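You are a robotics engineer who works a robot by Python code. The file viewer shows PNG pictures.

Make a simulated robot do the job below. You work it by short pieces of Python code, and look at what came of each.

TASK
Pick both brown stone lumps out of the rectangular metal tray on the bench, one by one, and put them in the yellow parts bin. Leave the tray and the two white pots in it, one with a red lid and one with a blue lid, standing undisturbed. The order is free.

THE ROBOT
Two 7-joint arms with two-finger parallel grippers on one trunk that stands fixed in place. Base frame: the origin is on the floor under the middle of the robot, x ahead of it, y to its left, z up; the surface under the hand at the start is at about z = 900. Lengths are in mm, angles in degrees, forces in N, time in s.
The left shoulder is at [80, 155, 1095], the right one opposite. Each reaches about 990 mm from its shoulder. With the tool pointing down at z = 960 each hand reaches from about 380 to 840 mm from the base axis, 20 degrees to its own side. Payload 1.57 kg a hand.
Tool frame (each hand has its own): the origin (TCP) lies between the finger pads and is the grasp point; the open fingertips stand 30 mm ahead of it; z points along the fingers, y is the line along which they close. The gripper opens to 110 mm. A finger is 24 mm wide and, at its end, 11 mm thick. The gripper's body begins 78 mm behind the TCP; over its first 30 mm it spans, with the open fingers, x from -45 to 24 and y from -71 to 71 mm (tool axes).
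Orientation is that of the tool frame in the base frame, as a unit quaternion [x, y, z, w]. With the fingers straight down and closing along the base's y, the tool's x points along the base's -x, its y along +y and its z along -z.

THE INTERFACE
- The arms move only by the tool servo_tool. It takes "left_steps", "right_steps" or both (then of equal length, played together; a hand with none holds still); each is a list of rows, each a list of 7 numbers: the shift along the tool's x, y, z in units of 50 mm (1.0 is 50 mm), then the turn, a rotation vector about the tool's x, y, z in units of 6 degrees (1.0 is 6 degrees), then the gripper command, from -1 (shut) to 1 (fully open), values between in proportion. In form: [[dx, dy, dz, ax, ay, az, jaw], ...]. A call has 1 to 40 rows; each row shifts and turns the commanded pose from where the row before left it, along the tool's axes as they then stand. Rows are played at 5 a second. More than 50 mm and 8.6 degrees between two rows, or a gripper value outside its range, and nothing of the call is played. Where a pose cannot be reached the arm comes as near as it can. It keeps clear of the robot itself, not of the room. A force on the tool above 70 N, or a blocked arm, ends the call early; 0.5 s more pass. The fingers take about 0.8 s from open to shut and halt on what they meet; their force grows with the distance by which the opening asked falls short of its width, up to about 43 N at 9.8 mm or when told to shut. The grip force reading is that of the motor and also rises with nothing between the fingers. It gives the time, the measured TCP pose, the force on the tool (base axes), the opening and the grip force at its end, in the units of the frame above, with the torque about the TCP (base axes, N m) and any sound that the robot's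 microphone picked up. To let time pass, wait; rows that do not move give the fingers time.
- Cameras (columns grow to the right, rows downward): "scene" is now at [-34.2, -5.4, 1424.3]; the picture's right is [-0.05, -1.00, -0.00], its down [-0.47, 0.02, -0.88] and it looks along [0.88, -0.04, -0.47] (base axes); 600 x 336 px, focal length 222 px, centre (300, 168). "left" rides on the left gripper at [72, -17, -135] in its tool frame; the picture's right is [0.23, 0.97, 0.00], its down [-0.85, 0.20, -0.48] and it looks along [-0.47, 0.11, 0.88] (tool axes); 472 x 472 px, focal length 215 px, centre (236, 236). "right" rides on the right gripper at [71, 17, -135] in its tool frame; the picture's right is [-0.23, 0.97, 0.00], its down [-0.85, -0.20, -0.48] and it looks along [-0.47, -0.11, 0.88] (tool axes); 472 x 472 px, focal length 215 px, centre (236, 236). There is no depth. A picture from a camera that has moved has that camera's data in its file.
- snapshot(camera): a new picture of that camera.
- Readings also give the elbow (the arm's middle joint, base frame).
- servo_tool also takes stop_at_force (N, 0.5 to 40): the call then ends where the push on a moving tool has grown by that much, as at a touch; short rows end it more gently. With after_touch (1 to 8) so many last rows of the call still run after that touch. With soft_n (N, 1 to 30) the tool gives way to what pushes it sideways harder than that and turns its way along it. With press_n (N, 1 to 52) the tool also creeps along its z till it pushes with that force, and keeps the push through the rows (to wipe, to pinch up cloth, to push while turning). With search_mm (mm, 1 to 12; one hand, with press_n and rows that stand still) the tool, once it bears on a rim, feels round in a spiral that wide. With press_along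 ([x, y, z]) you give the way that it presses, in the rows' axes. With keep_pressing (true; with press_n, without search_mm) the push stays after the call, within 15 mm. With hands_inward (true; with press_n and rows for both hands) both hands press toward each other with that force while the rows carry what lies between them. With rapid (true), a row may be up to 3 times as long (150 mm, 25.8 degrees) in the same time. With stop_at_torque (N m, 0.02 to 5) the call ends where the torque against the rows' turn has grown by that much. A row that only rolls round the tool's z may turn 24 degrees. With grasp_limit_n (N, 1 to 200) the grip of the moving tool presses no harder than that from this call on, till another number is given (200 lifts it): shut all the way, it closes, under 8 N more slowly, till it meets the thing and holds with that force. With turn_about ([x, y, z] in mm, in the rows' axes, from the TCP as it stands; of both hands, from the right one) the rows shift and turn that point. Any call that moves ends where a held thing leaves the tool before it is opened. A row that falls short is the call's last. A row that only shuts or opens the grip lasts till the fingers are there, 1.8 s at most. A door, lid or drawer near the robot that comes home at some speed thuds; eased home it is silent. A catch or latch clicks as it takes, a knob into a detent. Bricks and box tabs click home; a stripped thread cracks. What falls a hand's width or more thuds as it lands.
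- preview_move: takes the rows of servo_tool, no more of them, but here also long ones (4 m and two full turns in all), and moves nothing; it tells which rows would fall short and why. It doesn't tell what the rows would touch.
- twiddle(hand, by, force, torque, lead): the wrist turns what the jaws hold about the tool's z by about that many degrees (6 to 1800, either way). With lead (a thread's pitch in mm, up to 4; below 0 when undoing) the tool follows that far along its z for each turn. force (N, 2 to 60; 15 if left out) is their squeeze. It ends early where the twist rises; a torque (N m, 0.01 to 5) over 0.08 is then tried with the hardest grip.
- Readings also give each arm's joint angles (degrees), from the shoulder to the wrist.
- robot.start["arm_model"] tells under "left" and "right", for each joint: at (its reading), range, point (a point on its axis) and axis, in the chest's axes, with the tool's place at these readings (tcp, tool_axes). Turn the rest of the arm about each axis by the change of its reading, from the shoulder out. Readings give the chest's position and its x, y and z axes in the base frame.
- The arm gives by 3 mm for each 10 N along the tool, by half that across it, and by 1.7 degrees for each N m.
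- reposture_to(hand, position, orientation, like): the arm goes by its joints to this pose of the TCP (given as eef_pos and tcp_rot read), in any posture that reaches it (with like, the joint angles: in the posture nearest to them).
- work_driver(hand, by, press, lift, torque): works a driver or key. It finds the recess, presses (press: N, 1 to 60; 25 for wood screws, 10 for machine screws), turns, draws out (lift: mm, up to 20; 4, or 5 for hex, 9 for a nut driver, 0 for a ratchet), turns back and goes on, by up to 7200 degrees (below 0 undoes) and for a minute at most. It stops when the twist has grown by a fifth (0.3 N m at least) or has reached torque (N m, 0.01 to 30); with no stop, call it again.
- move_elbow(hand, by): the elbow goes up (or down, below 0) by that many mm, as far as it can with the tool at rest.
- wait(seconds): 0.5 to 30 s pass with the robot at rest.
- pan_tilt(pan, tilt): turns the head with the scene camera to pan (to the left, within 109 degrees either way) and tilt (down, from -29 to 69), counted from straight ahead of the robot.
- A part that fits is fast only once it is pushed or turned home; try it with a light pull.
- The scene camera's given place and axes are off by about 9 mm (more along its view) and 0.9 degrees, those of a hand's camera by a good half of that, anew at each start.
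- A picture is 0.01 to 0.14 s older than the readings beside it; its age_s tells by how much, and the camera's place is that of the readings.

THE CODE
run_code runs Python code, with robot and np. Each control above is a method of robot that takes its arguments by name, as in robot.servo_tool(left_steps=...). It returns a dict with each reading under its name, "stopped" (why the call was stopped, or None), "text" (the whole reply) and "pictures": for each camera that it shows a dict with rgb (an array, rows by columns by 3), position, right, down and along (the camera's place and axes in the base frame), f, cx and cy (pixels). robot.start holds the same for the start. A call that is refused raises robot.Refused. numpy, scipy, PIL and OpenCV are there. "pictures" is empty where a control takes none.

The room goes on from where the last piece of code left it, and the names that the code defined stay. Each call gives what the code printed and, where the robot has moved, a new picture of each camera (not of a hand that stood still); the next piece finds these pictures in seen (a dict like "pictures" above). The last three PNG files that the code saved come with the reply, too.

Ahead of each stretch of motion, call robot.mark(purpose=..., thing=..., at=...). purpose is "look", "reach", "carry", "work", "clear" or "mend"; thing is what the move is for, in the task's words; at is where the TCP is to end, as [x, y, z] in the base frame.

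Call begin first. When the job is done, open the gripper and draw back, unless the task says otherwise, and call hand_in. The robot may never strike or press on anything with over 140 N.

Request:
begin()

```text
The code runs in /workdir/runs/start0.
clock: 0.0
left_eef_pos: [585.8, 81.2, 1250.9]
left_tcp_rot: [-0.001, 1.0, 0.0, -0.001]
left_wrist_force: [-0.4, 0.4, 0.4]
left_ft_torque: [-0.02, -0.02, 0.0]
left_grip_width: 110.2
left_grasp_force: 0.1
left_joint angles: [-15.9, 20.0, -1.1, 71.7, -8.4, 90.6, 15.0]
left_elbow: [241.7, 165.6, 1452.9]
right_eef_pos: [329.1, -283.4, 1308.1]
right_tcp_rot: [0.0, 1.0, -0.001, -0.002]
right_wrist_force: [0.8, 0.2, 0.9]
right_ft_torque: [0.01, 0.01, 0.02]
right_grip_width: 110.2
right_grasp_force: 0.0
right_joint angles: [11.9, -18.4, -0.2, 100.1, -9.1, 96.2, -13.3]
right_elbow: [-6.6, -198.7, 1477.7]
chest position: [82.3, 0.3, 1094.9]
chest axes: [[1.0, -0.0002, -0.0023], [0.0002, 1.0, 0.0004], [0.0023, -0.0004, 1.0]]
head pan, tilt: [-2.7, 27.7]
at 0 s; pictures: scene, right, left
```

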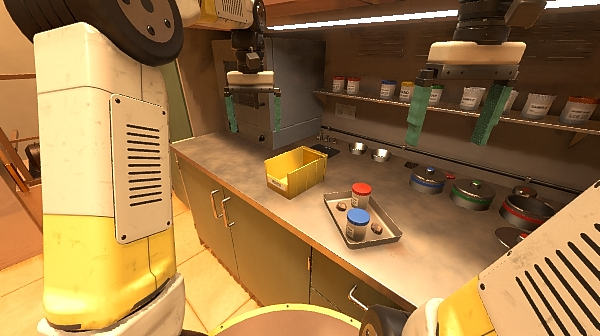

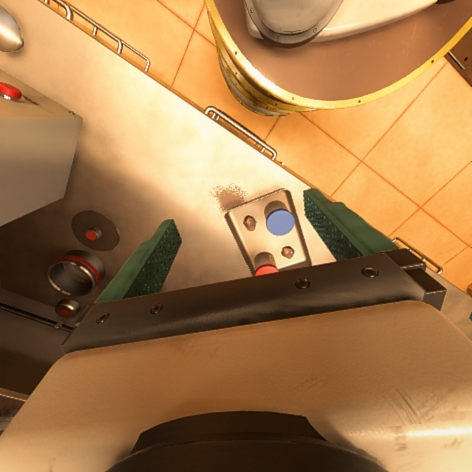

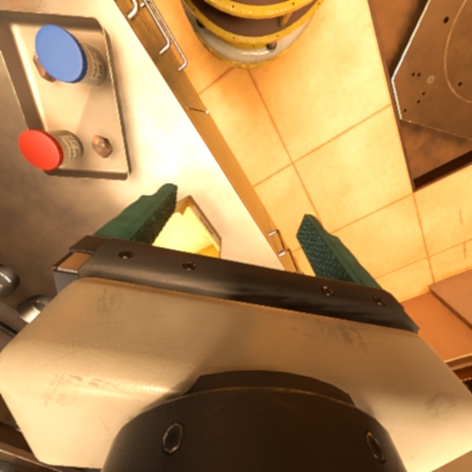

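```python
from PIL import Image
import cv2
S=robot.start
print(S.keys())
P=S['pictures']
for k,p in P.items():
    print(k,{a:b for a,b in p.items() if a!='rgb'})
def crop(p,box,s,name):
    im=Image.fromarray(p['rgb']).crop(box); im=im.resize((im.width*s,im.height*s),Image.BICUBIC); im.save(name)
crop(P['scene'],(250,130,420,260),6,'a.png')
crop(P['right'],(200,170,330,290),8,'b.png')
crop(P['left'],(0,0,240,270),4,'c.png')
print(S['arm_model'])
```

```text
dict_keys(['stopped', 'text', 'clock', 'left_eef_pos', 'left_tcp_rot', 'left_wrist_force', 'left_ft_torque', 'left_grip_width', 'left_grasp_force', 'left_joint angles', 'left_elbow', 'right_eef_pos', 'right_tcp_rot', 'right_wrist_force', 'right_ft_torque', 'right_grip_width', 'right_grasp_force', 'right_joint angles', 'right_elbow', 'chest position', 'chest axes', 'head pan, tilt', 'pictures', 'arm_model'])
scene {'position': array([ -34.2,   -5.4, 1424.3]), 'right': array([-4.770e-02, -9.989e-01, -2.000e-04]), 'down': array([-0.4665,  0.0225, -0.8842]), 'along': array([ 0.8832, -0.0421, -0.4671]), 'f': 221.5, 'cx': 300.0, 'cy': 168.0, 'age_s': 0.016}
right {'position': array([ 259.3, -267.8, 1445.7]), 'right': array([0.2276, 0.9738, 0.    ]), 'down': array([ 0.8558, -0.2   ,  0.4773]), 'along': array([ 0.4648, -0.1086, -0.8788]), 'f': 215.2, 'cx': 236.0, 'cy': 236.0, 'age_s': 0.043}
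left {'position': array([ 513.4,   64.7, 1387.3]), 'right': array([-2.287e-01,  9.735e-01,  3.000e-04]), 'down': array([0.8552, 0.2008, 0.4778]), 'along': array([ 0.465 ,  0.1096, -0.8785]), 'f': 215.2, 'cx': 236.0, 'cy': 236.0, 'age_s': 0.025}
{'left': {'at': [-15.87, 20.05, -1.12, 71.67, -8.44, 90.55, 14.95], 'range': [[-129.0, 129.0], [-84.0, 118.0], [-147.0, 147.0], [2.0, 147.0], [-164.0, 164.0], [-115.0, 115.0], [-172.0, 172.0]], 'point': [[-2.2, 131.4, -147.8], [-2.5, 155.4, 0.3], [36.0, 162.1, 111.2], [161.0, 166.8, 358.6], [269.5, 143.8, 398.2], [498.0, 83.1, 401.4], [498.3, 83.0, 331.4]], 'axis': [[-0.0023, 0.1597, 0.9872], [0.2737, 0.9496, -0.1529], [-0.3275, -0.0575, -0.9431], [0.256, 0.9554, -0.1471], [-0.9664, 0.2568, -0.0135], [0.2568, 0.9665, -0.0003], [-0.0037, 0.0013, 1.0]], 'slides': [False, False, False, False, False, False, False], 'tcp': [498.9, 82.7, 158.4], 'tool_axes': [[-1.0, -0.0012, -0.0037], [-0.0012, 1.0, -0.0013], [0.0037, -0.0013, -1.0]]}, 'right': {'at': [11.92, -18.39, -0.23, 100.12, -9.08, 96.19, -13.29], 'range': [[-129.0, 129.0], [-84.0, 118.0], [-147.0, 147.0], [2.0, 147.0], [-164.0, 164.0], [-115.0, 115.0], [-172.0, 172.0]], 'point': [[-2.2, -130.8, -147.7], [-2.5, -154.6, 0.4], [-39.1, -164.8, 111.7], [-88.8, -198.1, 382.4], [13.4, -228.5, 432.6], [242.1, -282.5, 458.9], [242.3, -282.5, 388.9]], 'axis': [[0.0023, 0.159, -0.9873], [0.2062, 0.966, 0.156], [-0.3109, -0.0865, 0.9465], [0.2099, 0.965, 0.1571], [0.9672, -0.2285, 0.1113], [0.2299, 0.9732, 0.0004], [0.0034, -0.0004, -1.0]], 'slides': [False, False, False, False, False, False, False], 'tcp': [242.9, -282.6, 215.9], 'tool_axes': [[-1.0, 0.0001, -0.0034], [0.0001, 1.0, -0.0004], [0.0034, -0.0004, -1.0]]}}
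at 0 s; pictures: a.png, b.png, c.png
```

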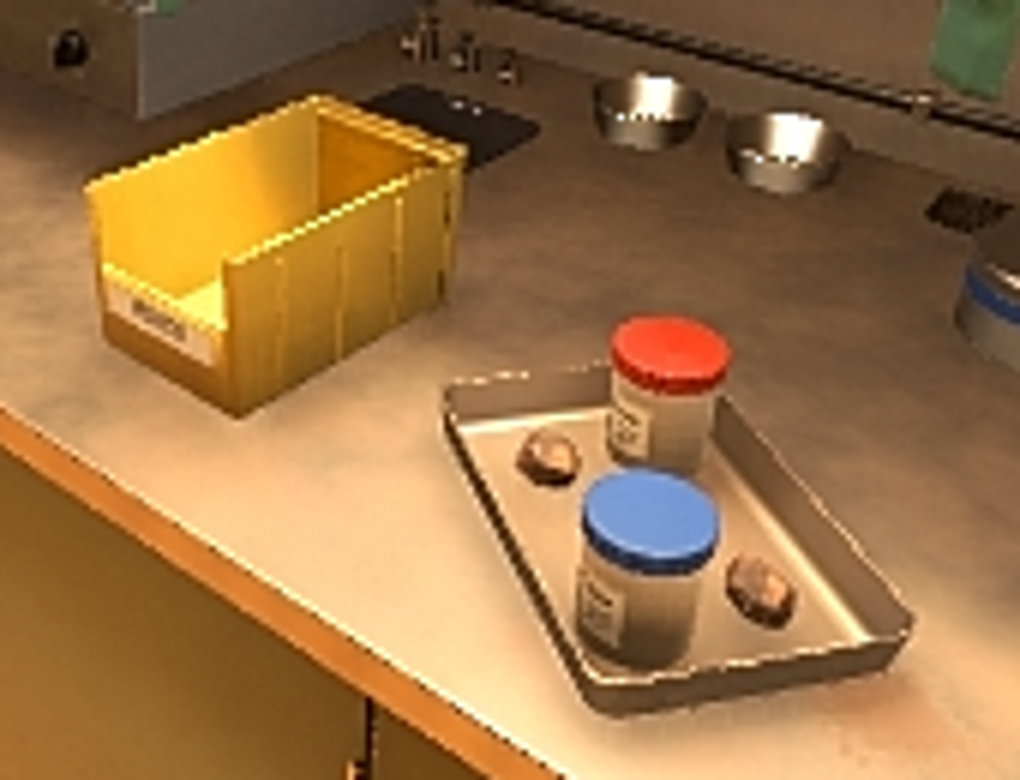

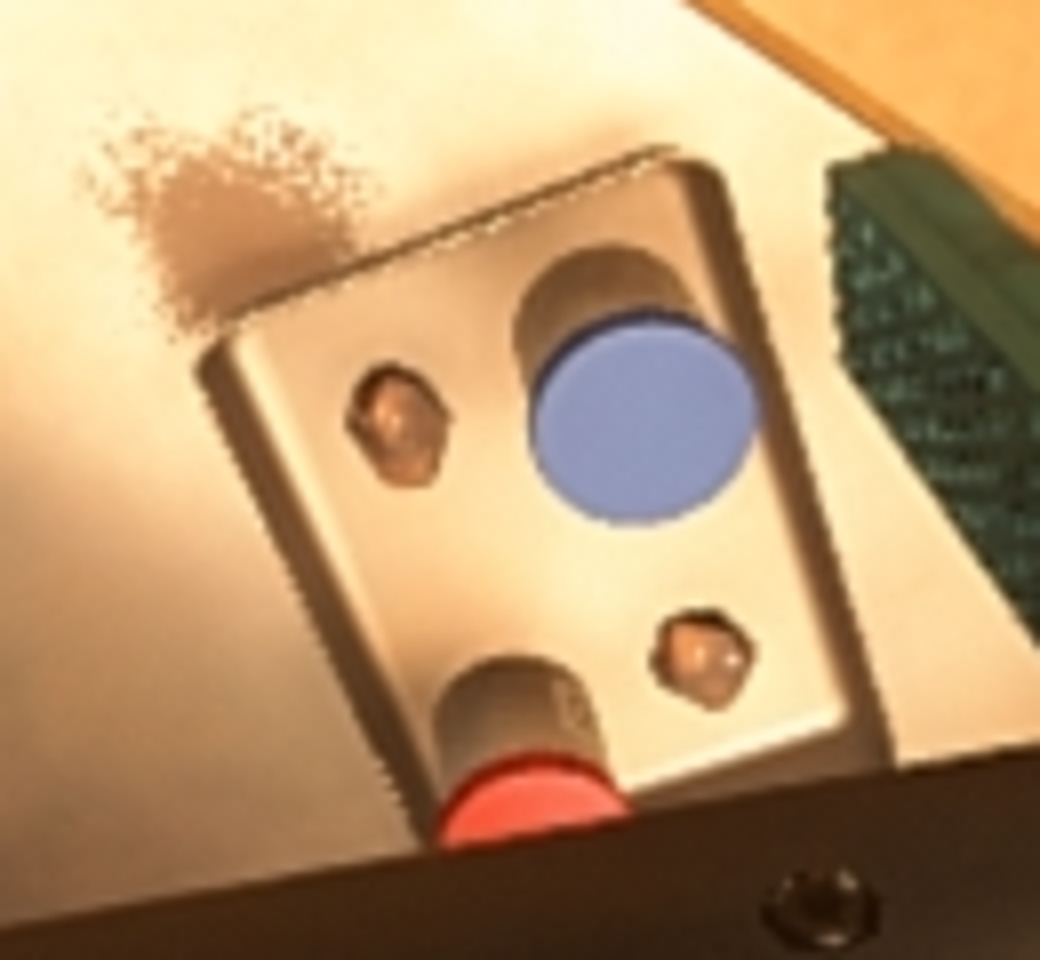

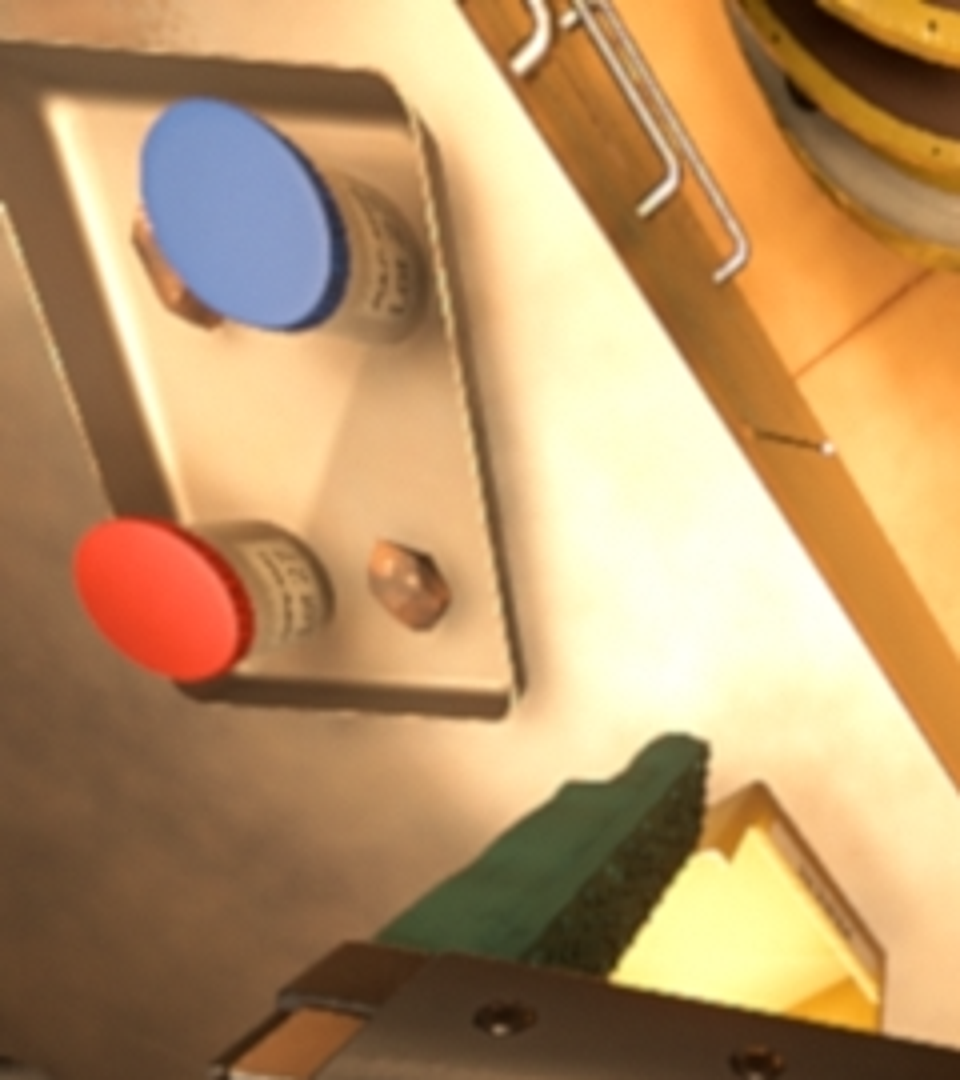

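```python
def ray(p,u,v):
    d=p['along']+p['right']*(u-p['cx'])/p['f']+p['down']*(v-p['cy'])/p['f']
    return np.array(p['position'],float),d/np.linalg.norm(d)
def tri(obs):
    A=np.zeros((3,3));b=np.zeros(3);R=[]
    for p,u,v in obs:
        o,d=ray(p,u,v);M=np.eye(3)-np.outer(d,d);A+=M;b+=M@o;R.append((o,M))
    x=np.linalg.solve(A,b)
    return x.round(1),[round(float(np.linalg.norm(M@(x-o))),1) for o,M in R]
def onz(p,u,v,z):
    o,d=ray(p,u,v);return (o+d*(z-o[2])/d[2]).round(1)
def proj(p,x):
    q=np.array(x,float)-p['position'];return np.array([p['cx']+p['f']*q@p['right']/(q@p['along']),p['cy']+p['f']*q@p['down']/(q@p['along'])])
sc=lambda u,v:(P['scene'],250+u/6,130+v/6)
rr=lambda u,v:(P['right'],200+u/8,170+v/8)
ll=lambda u,v:(P['left'],u/4,v/4)
print('blue',tri([sc(650,510),rr(645,422),ll(237,212)]))
print('red',tri([sc(670,347),ll(157,598)]))
print('stoneA',tri([sc(548,458),rr(703,657),ll(408,584)]))
print('stoneB',tri([sc(760,590),rr(398,425)]))
print('tray near-left corner',tri([sc(597,687),rr(715,160),ll(395,78)]))
print('tray far-left corner',tri([sc(446,388),ll(512,716)]))
print('tray near-right corner',tri([sc(913,625),rr(200,355)]))
print('bin near bottom corner',tri([sc(238,418),ll(760,783)]))
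for n,u,v in [('nb',238,418),('lb',103,342),('rb',446,305)]:
    print(n,onz(*sc(u,v),900))
for z in (990,1000,1010,1020):
  print(z,[onz(*sc(u,v),z) for u,v in [(228,262),(88,188),(320,97),(466,150)]])
```

```text
blue (array([ 492.5, -211.3,  977.9]), [1.0, 3.8, 3.2])
red (array([ 639.3, -263.8,  979.6]), [0.5, 0.5])
stoneA (array([ 627.6, -194.6,  907.8]), [2.0, 4.3, 3.2])
stoneB (array([ 517.6, -289.2,  896.9]), [0.9, 0.9])
tray near-left corner (array([ 431.8, -174.9,  925.4]), [5.3, 6.5, 3.8])
tray far-left corner (array([ 674.7, -133.3,  929. ]), [0.9, 0.9])
tray near-right corner (array([ 467.1, -347.8,  917.8]), [1.8, 1.8])
bin near bottom corner (array([691.3,  -1.2, 899.2]), [2.7, 2.7])
nb [689.1   1.4 900. ]
lb [786.9  98.8 900. ]
rb [ 826.5 -157.7  900. ]
990 [array([740.8,   5.8, 990. ]), array([858. , 109.5, 990. ]), array([1027.1,  -73.2,  990. ]), array([ 912. , -181.3,  990. ])]
1000 [array([ 722.9,    5.5, 1000. ]), array([ 837.5,  106.9, 1000. ]), array([1002.6,  -71.7, 1000. ]), array([ 890.2, -177.3, 1000. ])]
1010 [array([ 705.1,    5.3, 1010. ]), array([ 816.9,  104.2, 1010. ]), array([ 978.2,  -70.1, 1010. ]), array([ 868.4, -173.2, 1010. ])]
1020 [array([ 687.2,    5. , 1020. ]), array([ 796.4,  101.6, 1020. ]), array([ 953.8,  -68.6, 1020. ]), array([ 846.6, -169.2, 1020. ])]
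at 0 s; pictures: none, as the robot has not moved
```

```python
crop(P['scene'],(150,0,600,336),3,'a.png')
s=P['scene']
print('front edge',[onz(s,u,v,900) for u,v in [(172,145),(250,197.5),(343,259.5),(410,305)]])
print('back',[onz(s,u,v,900) for u,v in [(322,137),(420,163),(560,203)]])
def top(p,z,x0,x1,y0,y1,k,name=None):
    X,Y=np.meshgrid(np.arange(x1,x0,-1/k),np.arange(y1,y0,-1/k),indexing='ij')
    q=np.stack([X,Y,np.full_like(X,z)],-1)-p['position']
    w=q@p['along'];u=p['cx']+p['f']*(q@p['right'])/w-.5;v=p['cy']+p['f']*(q@p['down'])/w-.5
    im=cv2.remap(p['rgb'],u.astype('f4'),v.astype('f4'),cv2.INTER_CUBIC)
    ov=im.copy()
    for x in range(int(np.ceil(x0/20))*20,x1+1,20):
        r=int((x1-x)*k);cv2.line(ov,(0,r),(im.shape[1],r),(0,255,255),1);cv2.putText(im,str(x),(2,r-2),0,.4,(0,0,0))
    for y in range(int(np.ceil(y0/20))*20,y1+1,20):
        c=int((y1-y)*k);cv2.line(ov,(c,0),(c,im.shape[0]),(0,255,255),1);cv2.putText(im,str(y),(c+2,12),0,.4,(0,0,0))
    im=cv2.addWeighted(im,.75,ov,.25,0)
    if name: Image.fromarray(im).save(name)
    return im
top(P['right'],912,410,730,-370,-110,3,'b.png');top(P['left'],912,410,730,-370,-110,3,'c.png');
```

```text
front edge [array([1306.3,  739.2,  900. ]), array([711.6, 161.7, 900. ]), array([ 394.9, -148.2,  900. ]), array([ 261. , -276.4,  900. ])]
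back [array([1406.8, -226. ,  900. ]), array([ 983.2, -689.7,  900. ]), array([  616.6, -1051.4,   900. ])]
at 0 s; pictures: a.png, b.png, c.png
```

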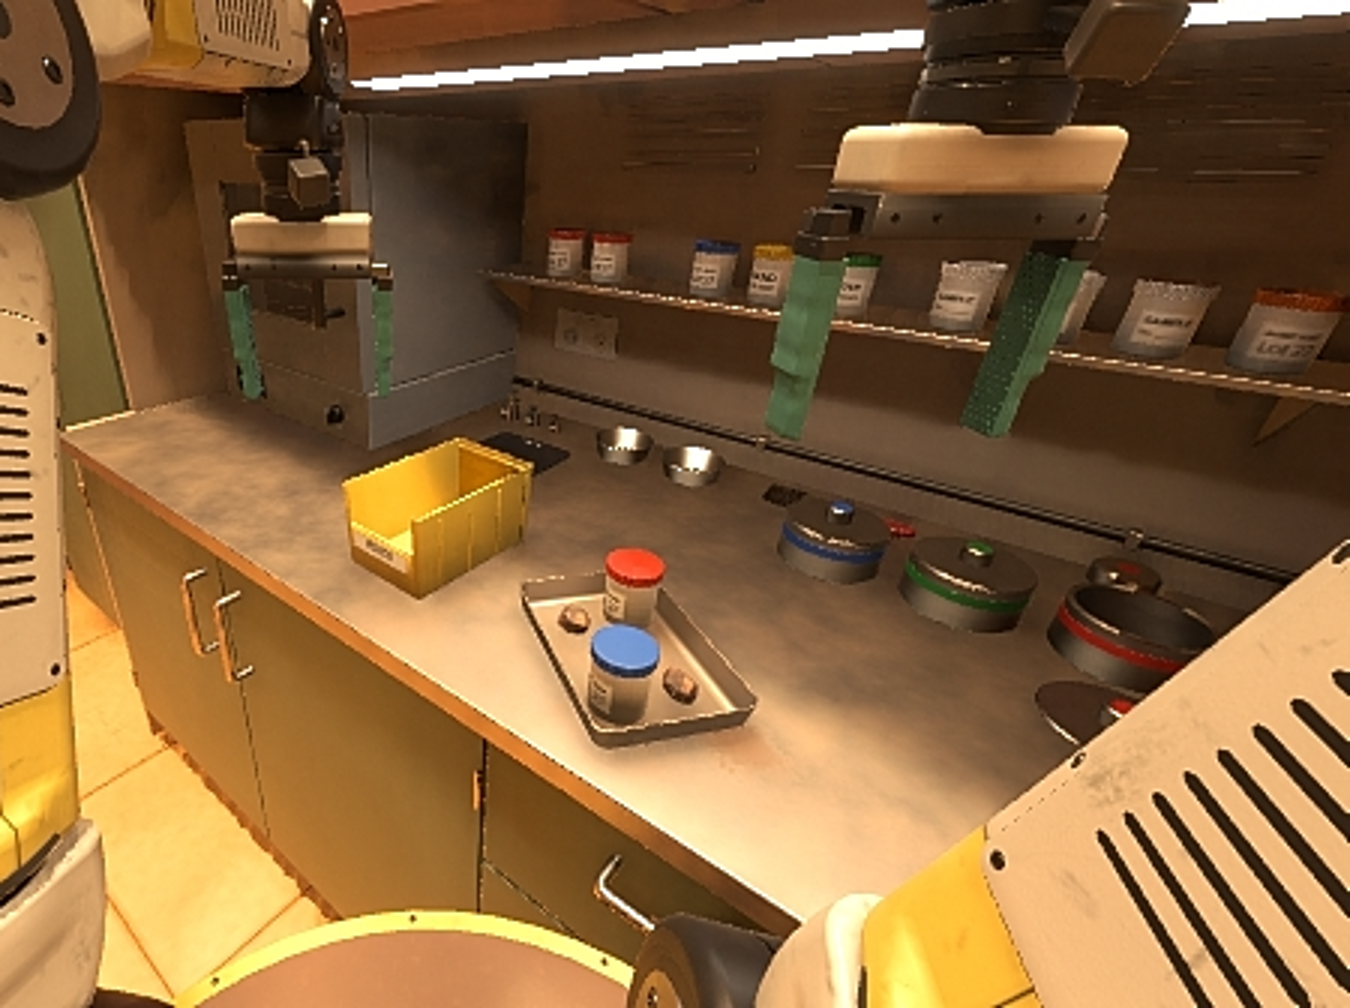

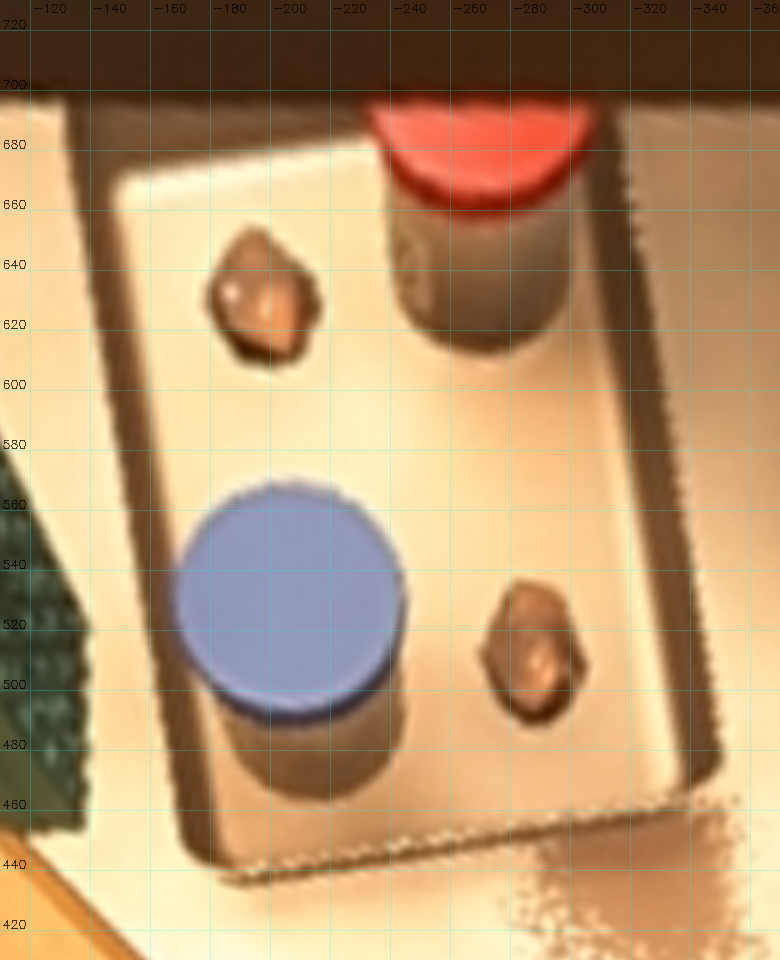

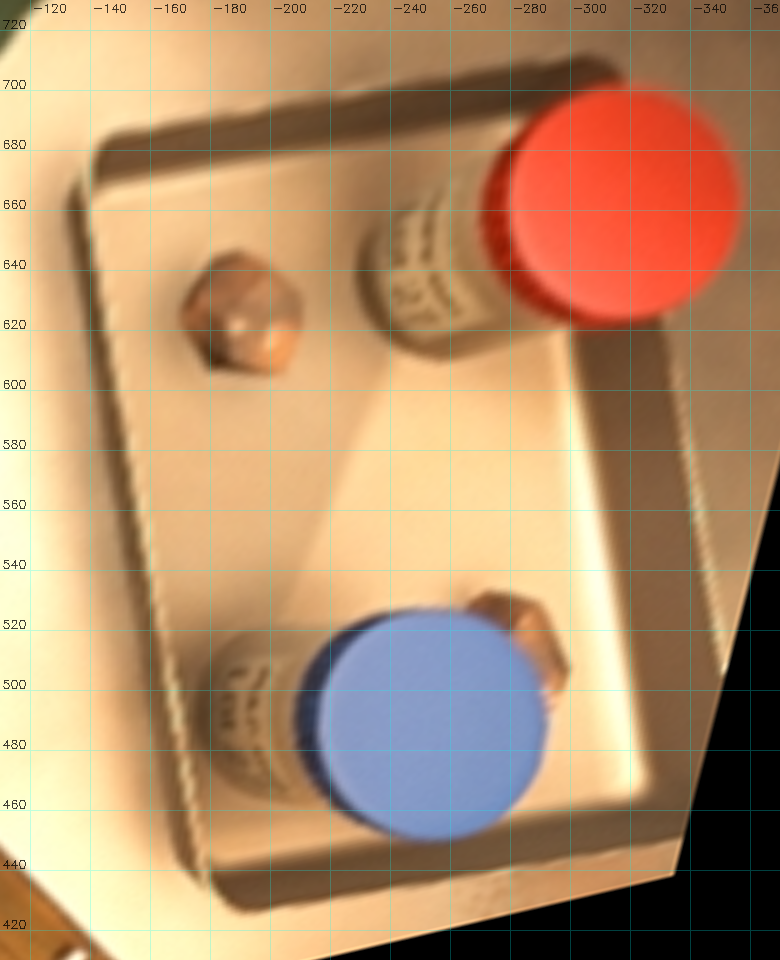

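```python
from scipy.spatial.transform import Rotation as Ro, Slerp
R0=Ro.from_quat([0,1,0,0])
def ori(yaw,lean=0,toward=0):
    # lean: fingers point outward toward azimuth 'toward'
    a=np.radians(toward);ax=np.array([np.sin(a),-np.cos(a),0])
    return Ro.from_rotvec(ax*np.radians(lean))*Ro.from_euler('z',yaw,degrees=True)*R0
jaw=lambda w:float(np.clip(w/55-1,-1,1))
st=dict(p=np.array(S['right_eef_pos'],float),R=Ro.from_quat(S['right_tcp_rot']))
def upd(r):
    st['p']=np.array(r['right_eef_pos'],float);st['R']=Ro.from_quat(r['right_tcp_rot']);st['r']=r
    print({k:v for k,v in r.items() if k.startswith('right') or k in('stopped','clock')})
def rows_from(poses,jaws,p,R):
    out=[]
    for (q,Q),j in zip(poses,jaws):
        out.append([*map(float,R.inv().apply(q-p)/50),*map(float,np.degrees((R.inv()*Q).as_rotvec())/6),float(j)]);p,R=q,Q
    return out
def path(pts,Rend,p=None,R=None,step=40,rad=30,rot=(0,1),nmin=3,ramp=2.0):
    p=st['p'] if p is None else np.array(p,float);R=st['R'] if R is None else R
    W=[p]+[np.array(q,float) for q in pts];D=[W[0]]
    for i in range(1,len(W)-1):
        a,b,c=W[i-1:i+2];r=min(rad,np.linalg.norm(a-b)/2,np.linalg.norm(c-b)/2)
        A=b+(a-b)/np.linalg.norm(a-b)*r;C=b+(c-b)/np.linalg.norm(c-b)*r
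        D+=[(1-t)**2*A+2*t*(1-t)*b+t*t*C for t in np.linspace(0,1,12)]
    D=np.array(D+[W[-1]]);s=np.r_[0,np.cumsum(np.linalg.norm(np.diff(D,axis=0),axis=1))]
    sl=Slerp([0,1],Ro.concatenate([R,Rend]))
    for n in range(nmin,41):
        k=np.arange(n)+.5;v=np.minimum(1,np.minimum(k,n-k)/ramp);u=np.cumsum(v)/v.sum()
        w=np.clip((u-rot[0])/(rot[1]-rot[0]),0,1)
        if v.max()/v.sum()*s[-1]<=step and np.diff(np.r_[0,w]).max()*np.degrees((R.inv()*Rend).magnitude())<=7.5:break
    return [(np.array([np.interp(x*s[-1],s,D[:,i]) for i in range(3)]),sl(y)) for x,y in zip(u,w)]
poses=[(np.array(a,float),b) for a,b in [([420,-285,1180],ori(-15)),([513,-287,1035],ori(-30)),([513,-287,936],ori(-30)),([513,-287,1040],ori(-30)),([650,-150,1085],ori(-10)),([790,-10,1085],ori(-40)),([795,-12,960],ori(-44)),([790,-10,1085],ori(-44)),([628,-192,1040],ori(-55)),([628,-192,936],ori(-55))]]
r=robot.preview_move(right_steps=rows_from(poses,[0]*len(poses),st['p'],st['R']));print(r['text'])
```

```text
right hand would fall short: row 6, 7, 8 (row 6: the arm is stretched; short by 22.0 mm and 3.0 degrees; another posture of the arm reaches the last pose)
at 0 s; pictures: scene
```

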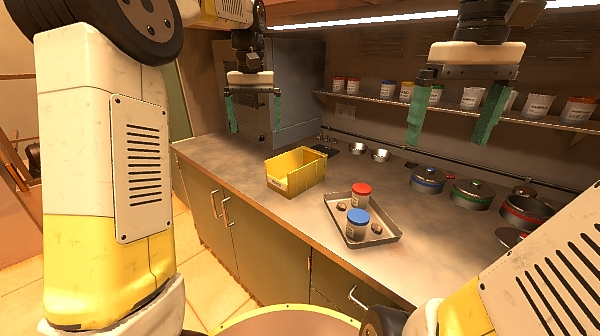

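```python
for yaw,lean,tw in [(42,10,10),(42,14,0),(20,12,10),(42,15,-20)]:
    O=ori(yaw,lean,tw)
    poses=[(np.array(a,float),b) for a,b in [([420,-285,1180],ori(-15)),([513,-287,1035],ori(-30)),([513,-287,936],ori(-30)),([513,-287,1040],ori(-30)),([650,-150,1080],ori(5,5,10)),([785,-8,1080],O),([790,-10,940],O),([815,-45,940],O),([808,-45,1075],O),([628,-192,1040],ori(-55)),([628,-192,936],ori(-55))]]
    r=robot.preview_move(right_steps=rows_from(poses,[0]*len(poses),st['p'],st['R']));print(yaw,lean,tw,r['text'])
```

```text
42 10 10 every row is in reach
42 14 0 every row is in reach
20 12 10 every row is in reach
42 15 -20 every row is in reach
at 0 s; pictures: scene
```

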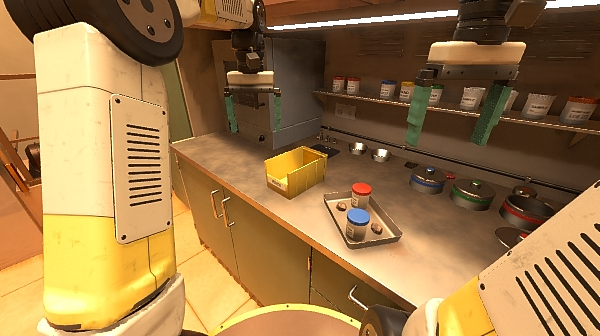

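```python
def go(pts,Rend,w,kw={},**k):
    ps=path(pts,Rend,**k)
    js=[jaw(w)]*len(ps) if np.isscalar(w) else [jaw(w(i/(len(ps)-1))) for i in range(len(ps))]
    r=robot.servo_tool(right_steps=rows_from(ps,js,st['p'],st['R']),**kw);print(len(ps),'rows');upd(r);return r
robot.mark(purpose='reach',thing='nearer brown stone lump',at=[513,-287,937])
r=go([[505,-287,1090],[513,-287,1030]],ori(-30),56,rot=(0,.85))
```

```text
11 rows
{'stopped': None, 'clock': 3.2, 'right_eef_pos': [511.9, -288.9, 1031.2], 'right_tcp_rot': [0.257, 0.967, 0.001, 0.001], 'right_wrist_force': [1.0, -0.4, -0.2], 'right_ft_torque': [0.0, 0.0, 0.0], 'right_grip_width': 56.1, 'right_grasp_force': 0.0, 'right_joint angles': [13.8, 14.2, 0.3, 111.2, -11.1, 52.6, 22.8], 'right_elbow': [208.4, -246.2, 1452.8], "right joints allow a turn about the tool's z of": [160.0, -240.0]}
at 3 s; pictures: scene, right
```

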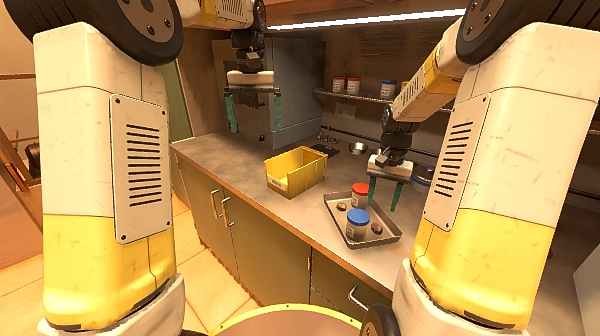

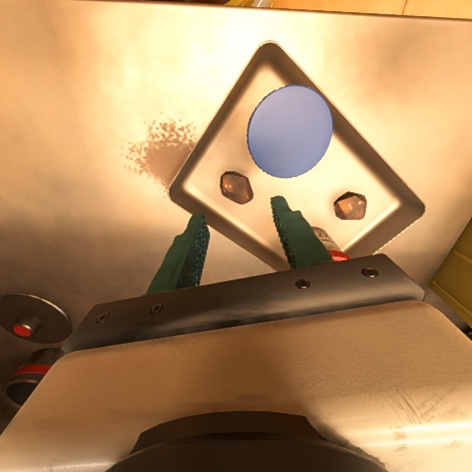

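```python
P1=dict(seen);h=P1['right'];print({a:b for a,b in h.items() if a!='rgb'})
crop(h,(160,30,440,290),4,'a.png')
top(h,913,410,730,-370,-110,3,'b.png');top(h,978,410,730,-370,-110,3,'c.png');
for sy in(-1,1):
  for sx in(-1,1):
    for yy in (28,39):
      x=st['p']+st['R'].apply([12*sx,yy*sy,30]);print(sx,sy*yy,((proj(h,x)-[160,30])*4).round())
```

```text
{'position': array([ 459.7, -239.5, 1167.6]), 'right': array([0.6792, 0.734 , 0.0046]), 'down': array([ 0.6422, -0.5973,  0.4803]), 'along': array([ 0.3552, -0.3233, -0.8771]), 'f': 215.2, 'cx': 236.0, 'cy': 236.0, 'age_s': 0.039}
-1 -28 [185. 819.]
-1 -39 [138. 829.]
1 -28 [152. 720.]
1 -39 [101. 731.]
-1 28 [438. 767.]
-1 39 [490. 756.]
1 28 [420. 660.]
1 39 [474. 648.]
at 3 s; pictures: a.png, b.png, c.png
```

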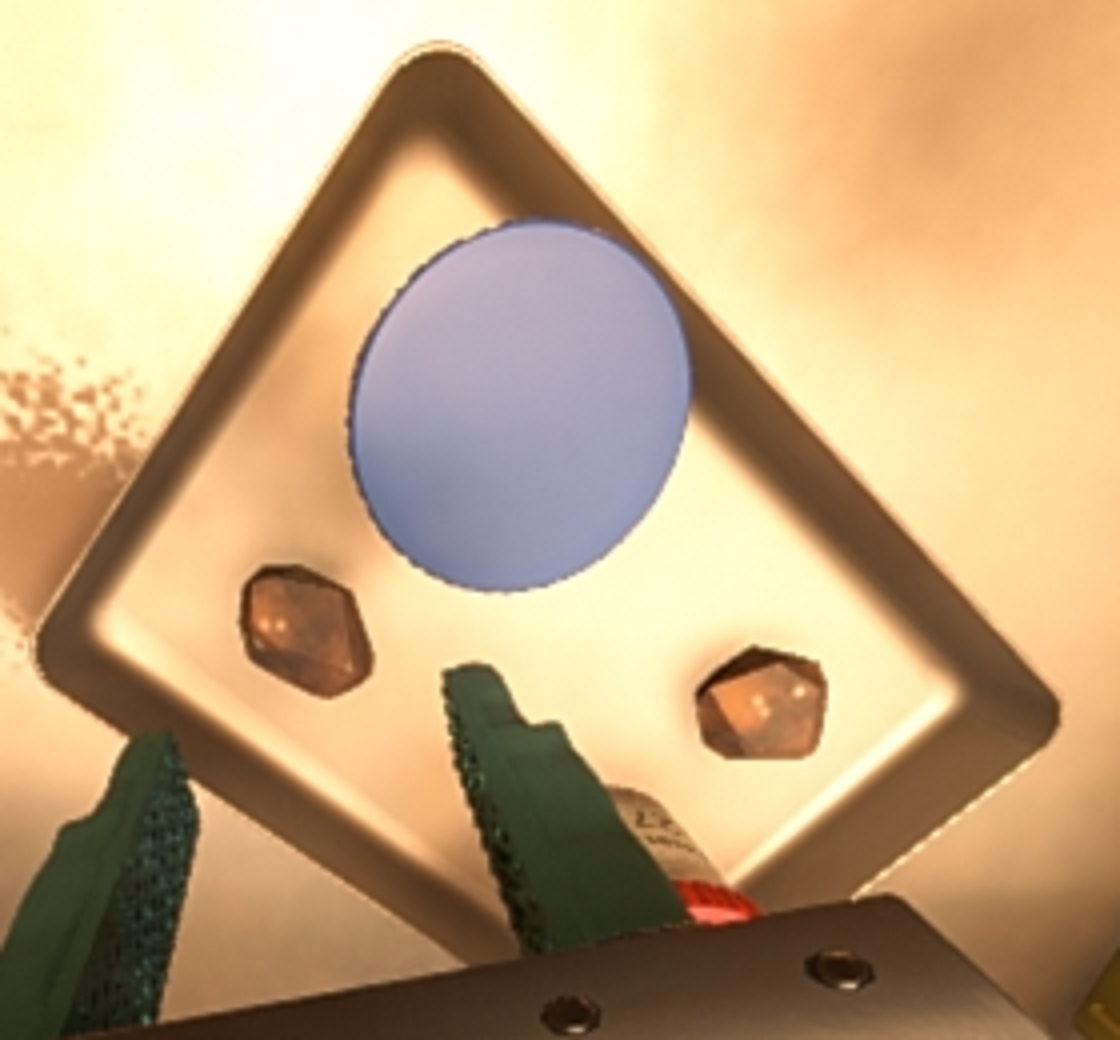

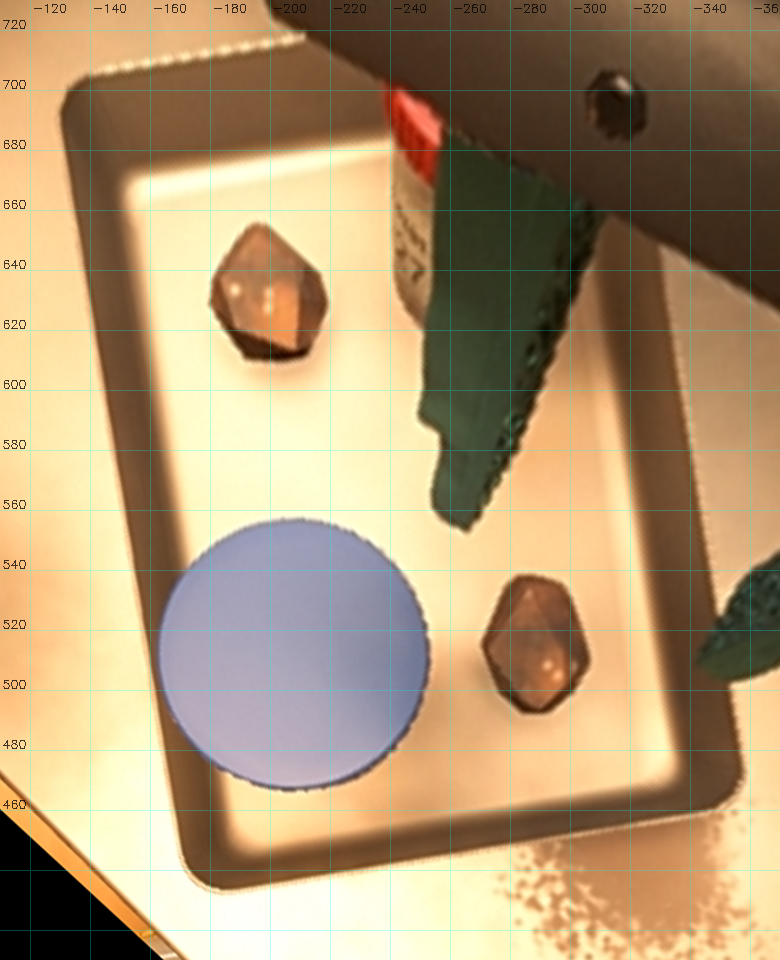

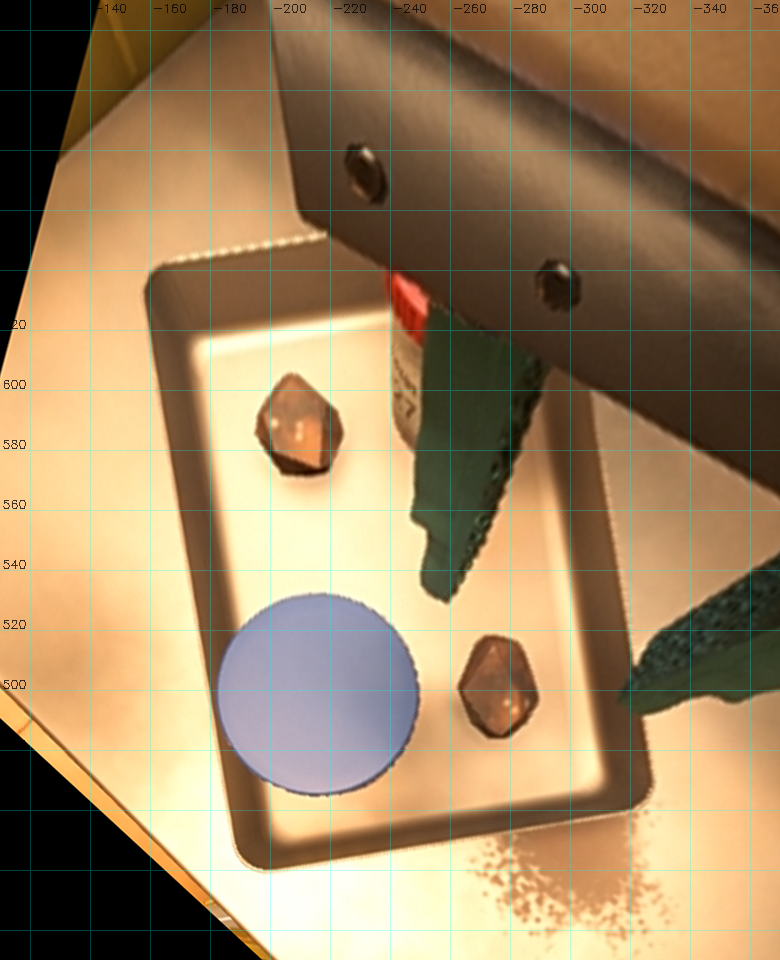

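```python
from scipy.optimize import least_squares
r1=lambda u,v:(P1['right'],160+u/4,30+v/4)
def tp(p,z,c,r_): # pixel from top view
    return (p,*proj(p,[730-r_/3,-110-c/3,z]))
def corr(p,e):
    M=np.array([p['right'],p['down'],p['along']]).T
    M2=M@Ro.from_rotvec(np.radians(e[3:])).as_matrix()
    return dict(p,position=p['position']+M@e[:3],right=M2[:,0],down=M2[:,1],along=M2[:,2])
F={'blue':[('s',sc(650,510)),('r',tp(P['right'],912,289,594)),('l',tp(P['left'],912,433,724)),('r',tp(h,978,318,694))],
'red':[('s',sc(670,347)),('l',tp(P['left'],912,624,202))],
'A':[('s',sc(548,458)),('r',tp(P['right'],912,264,300)),('l',tp(P['left'],912,242,315)),('r',tp(h,913,268,297))],
'B':[('s',sc(760,590)),('r',tp(P['right'],912,533,653)),('r',tp(h,913,536,644))],
'c1':[('s',sc(597,687)),('r',rr(712,158)),('l',ll(392,78)),('r',r1(438,44))],
'c2':[('s',sc(446,388)),('l',ll(510,714)),('r',r1(1060,715))],
'c3':[('s',sc(912,628)),('r',rr(200,355)),('r',r1(36,660))]}
fix=[('r',r1(444,668),st['p']+st['R'].apply([12,28,30])),('r',r1(172,733),st['p']+st['R'].apply([12,-28,30])),('r',r1(200,828),st['p']+st['R'].apply([-12,-28,30]))]
def solve():
    names=list(F);ix={'s':0,'r':6,'l':12}
    def res(x):
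        o=list(x[:6]/[5,5,7,.55,.55,.55])+list(x[6:12]/[3,3,4,.33,.33,.33])+list(x[12:18]/[3,3,4,.33,.33,.33])
        for i,n in enumerate(names):
            for c,(p,u,v) in F[n]:o+=list((proj(corr(p,x[ix[c]:ix[c]+6]),x[18+3*i:21+3*i])-[u,v])/.6)
        for c,(p,u,v),X in fix:o+=list((proj(corr(p,x[ix[c]:ix[c]+6]),X)-[u,v])/[.7,1.5])
        return np.array(o)
    x0=np.r_[np.zeros(18),np.concatenate([tri([o for c,o in F[n]])[0] for n in names])]
    s=least_squares(res,x0);x=s.x
    print(s.cost,x[:18].reshape(3,6).round(2))
    for i,n in enumerate(names):print(n,x[18+3*i:21+3*i].round(1))
    return {c:x[ix[c]:ix[c]+6] for c in ix}
E=solve()
hc=corr(h,E['r'])
top(hc,913,410,730,-370,-110,3,'b.png')
# finger profile on the plane tool x=12
for u,v in [(444,668),(490,663),(522,722),(560,724),(600,790),(690,920),(525,950)]:
    o,d=ray(hc,160+u/4,30+v/4);o=st['R'].inv().apply(o-st['p']);d=st['R'].inv().apply(d);print((o+d*(12-o[0])/d[0]).round(1))
sC=corr(P['scene'],E['s']);lC=corr(P['left'],E['l'])
print('bin foot',tri([(sC,*sc(238,418)[1:]),(lC,*ll(760,783)[1:])]))
```

```text
11.978764568854935 [[ 3.76 -1.1   4.72 -0.27  0.07 -0.46]
 [-3.67 -1.79  1.78  0.2  -0.13 -0.21]
 [-1.19  1.87  0.75 -0.31 -0.2   0.04]]
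blue [ 495.9 -217.4  970.4]
red [ 647.8 -271.6  973.3]
A [ 632.9 -199.8  900. ]
B [ 513.1 -292.7  900.7]
c1 [ 432.7 -180.6  922.8]
c2 [ 680.6 -138.7  922.4]
c3 [ 461.  -350.6  923.5]
[12.  28.6 31.6]
[12.  37.3 28.8]
[12.  36.8 -1.9]
[12.  42.  -5.6]
[ 12.   41.3 -29.2]
[ 12.   41.5 -59.9]
[ 12.   24.3 -59.9]
bin foot (array([701.1,  -6. , 888. ]), [1.5, 1.5])
at 3 s; pictures: b.png
```

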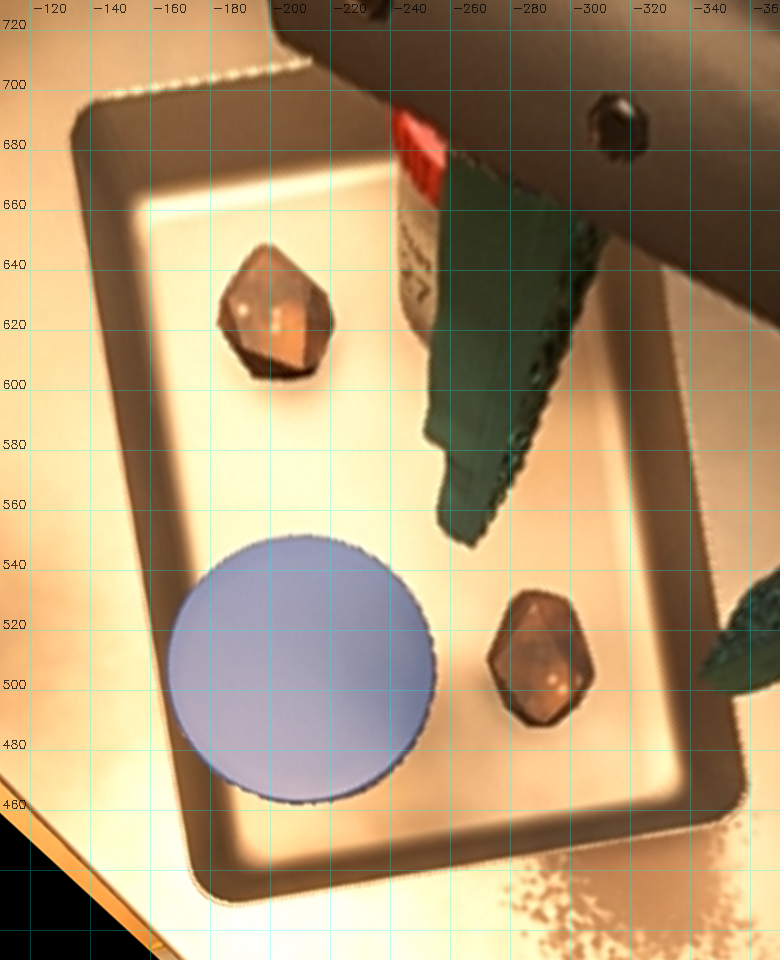

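```python
robot.mark(purpose='reach',thing='nearer brown stone lump',at=[513.5,-292,928])
r=go([[513.5,-292,1010],[513.5,-292,962]],ori(-30),56,step=22)
```

```text
6 rows
{'stopped': None, 'clock': 4.7, 'right_eef_pos': [514.3, -289.9, 964.1], 'right_tcp_rot': [0.261, 0.965, 0.001, -0.001], 'right_wrist_force': [-0.5, 0.6, 0.9], 'right_ft_torque': [-0.03, 0.0, 0.0], 'right_grip_width': 56.1, 'right_grasp_force': 0.0, 'right_joint angles': [14.2, 20.5, -0.9, 114.9, -12.4, 42.6, 24.1], 'right_elbow': [248.0, -253.1, 1437.2], "right joints allow a turn about the tool's z of": [220.0, -240.0]}
at 5 s; pictures: scene, right
```

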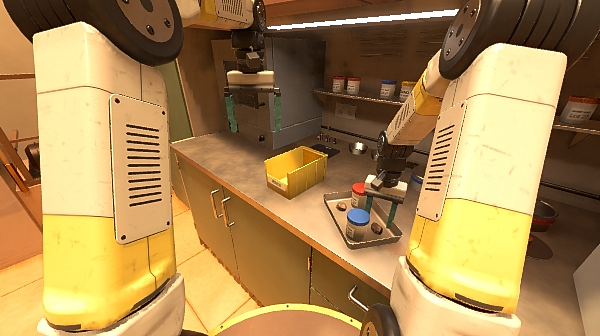

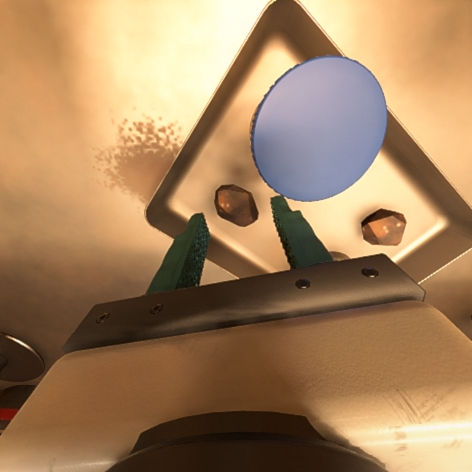

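```python
P2=dict(seen);h2=P2['right']
crop(h2,(160,30,440,290),4,'a.png')
top(corr(h2,E['r']),902,410,730,-370,-110,3,'b.png');top(hc,902,410,730,-370,-110,3,'c.png');
```

```text
at 5 s; pictures: a.png, b.png, c.png
```

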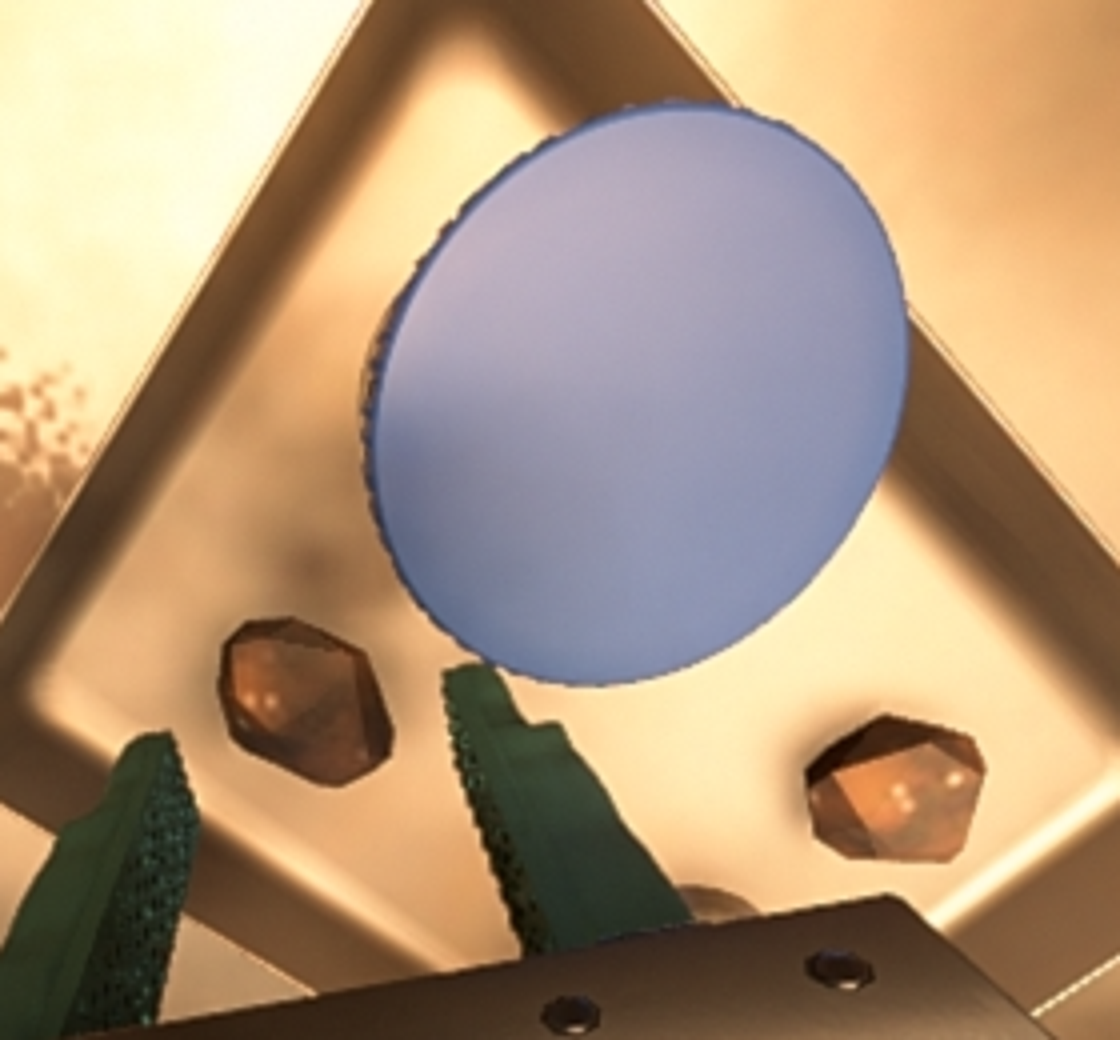

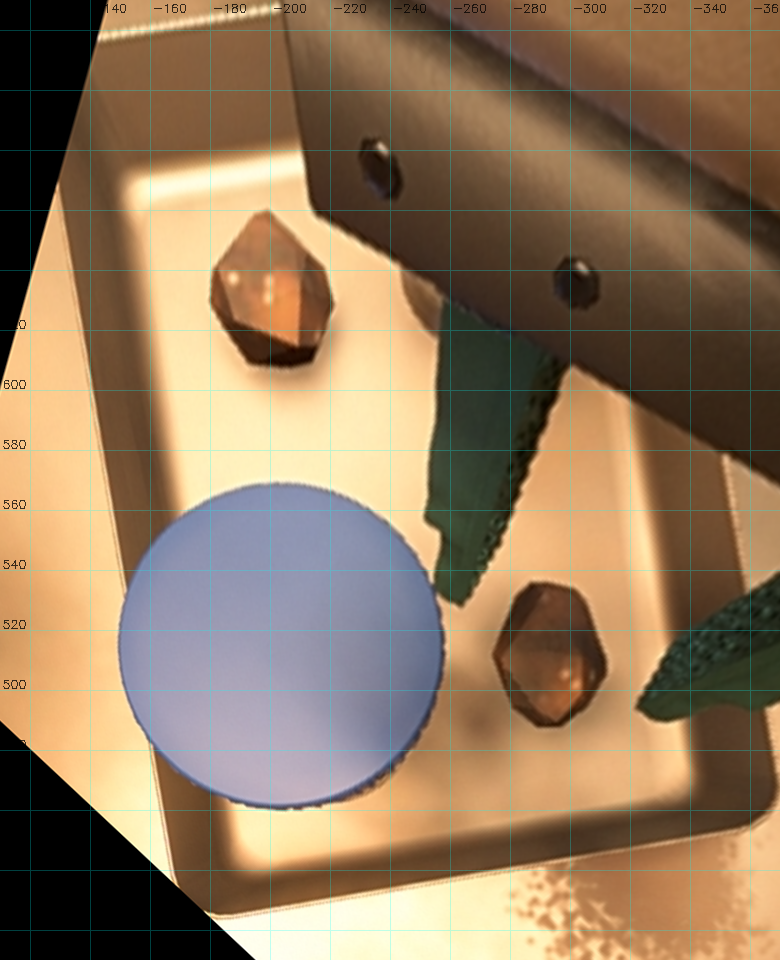

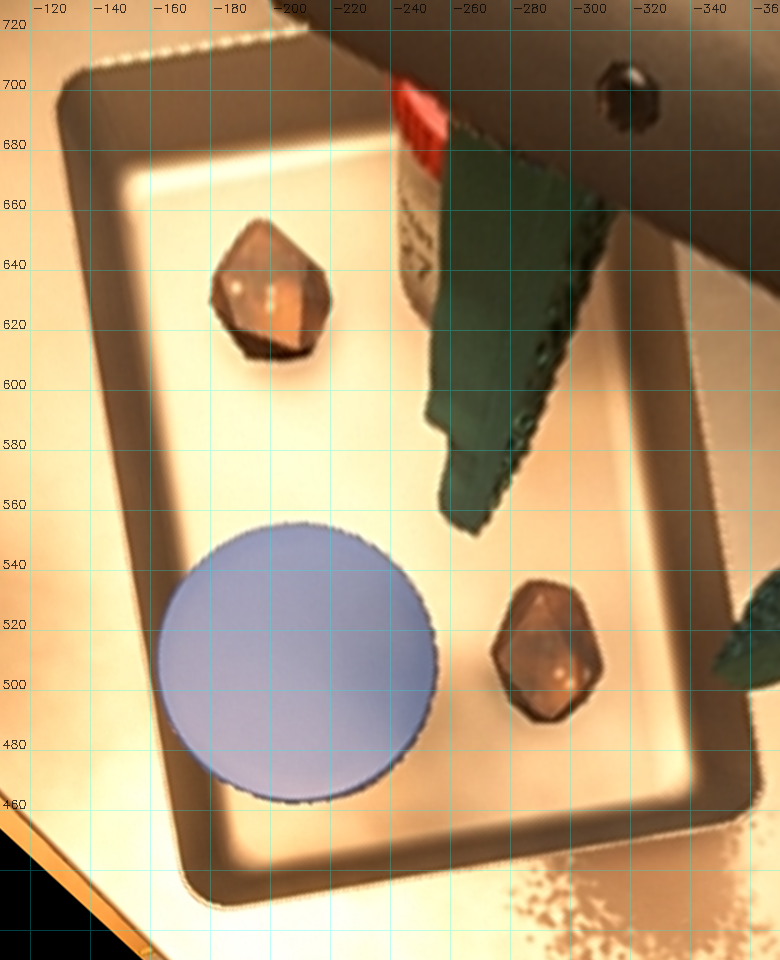

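```python
robot.mark(purpose='reach',thing='nearer brown stone lump',at=[511,-291.5,930])
r=go([[511,-291.5,950],[511,-291.5,930]],ori(-30),56,kw=dict(stop_at_force=5),step=12)
if r['stopped'] is None:
    r=robot.servo_tool(right_steps=[[0,0,0,0,0,0,-1]],grasp_limit_n=22);upd(r)
```

```text
5 rows
{'stopped': "stopped in row 5 (right hand): the force on the tool changed by as much as was asked; the commanded pose now lies on the row's line, as far along as the tool got", 'clock': 6.8, 'right_eef_pos': [511.0, -291.8, 933.5], 'right_tcp_rot': [0.261, 0.965, 0.0, -0.001], 'right_wrist_force': [0.7, -0.9, 0.1], 'right_ft_torque': [0.01, 0.01, -0.01], 'right_grip_width': 56.1, 'right_grasp_force': 0.0, 'right_joint angles': [14.5, 23.2, -1.6, 116.7, -13.1, 38.1, 24.3], 'right_elbow': [264.4, -258.0, 1428.5], "right joints allow a turn about the tool's z of": [220.0, -240.0]}
at 7 s; pictures: scene, right
```

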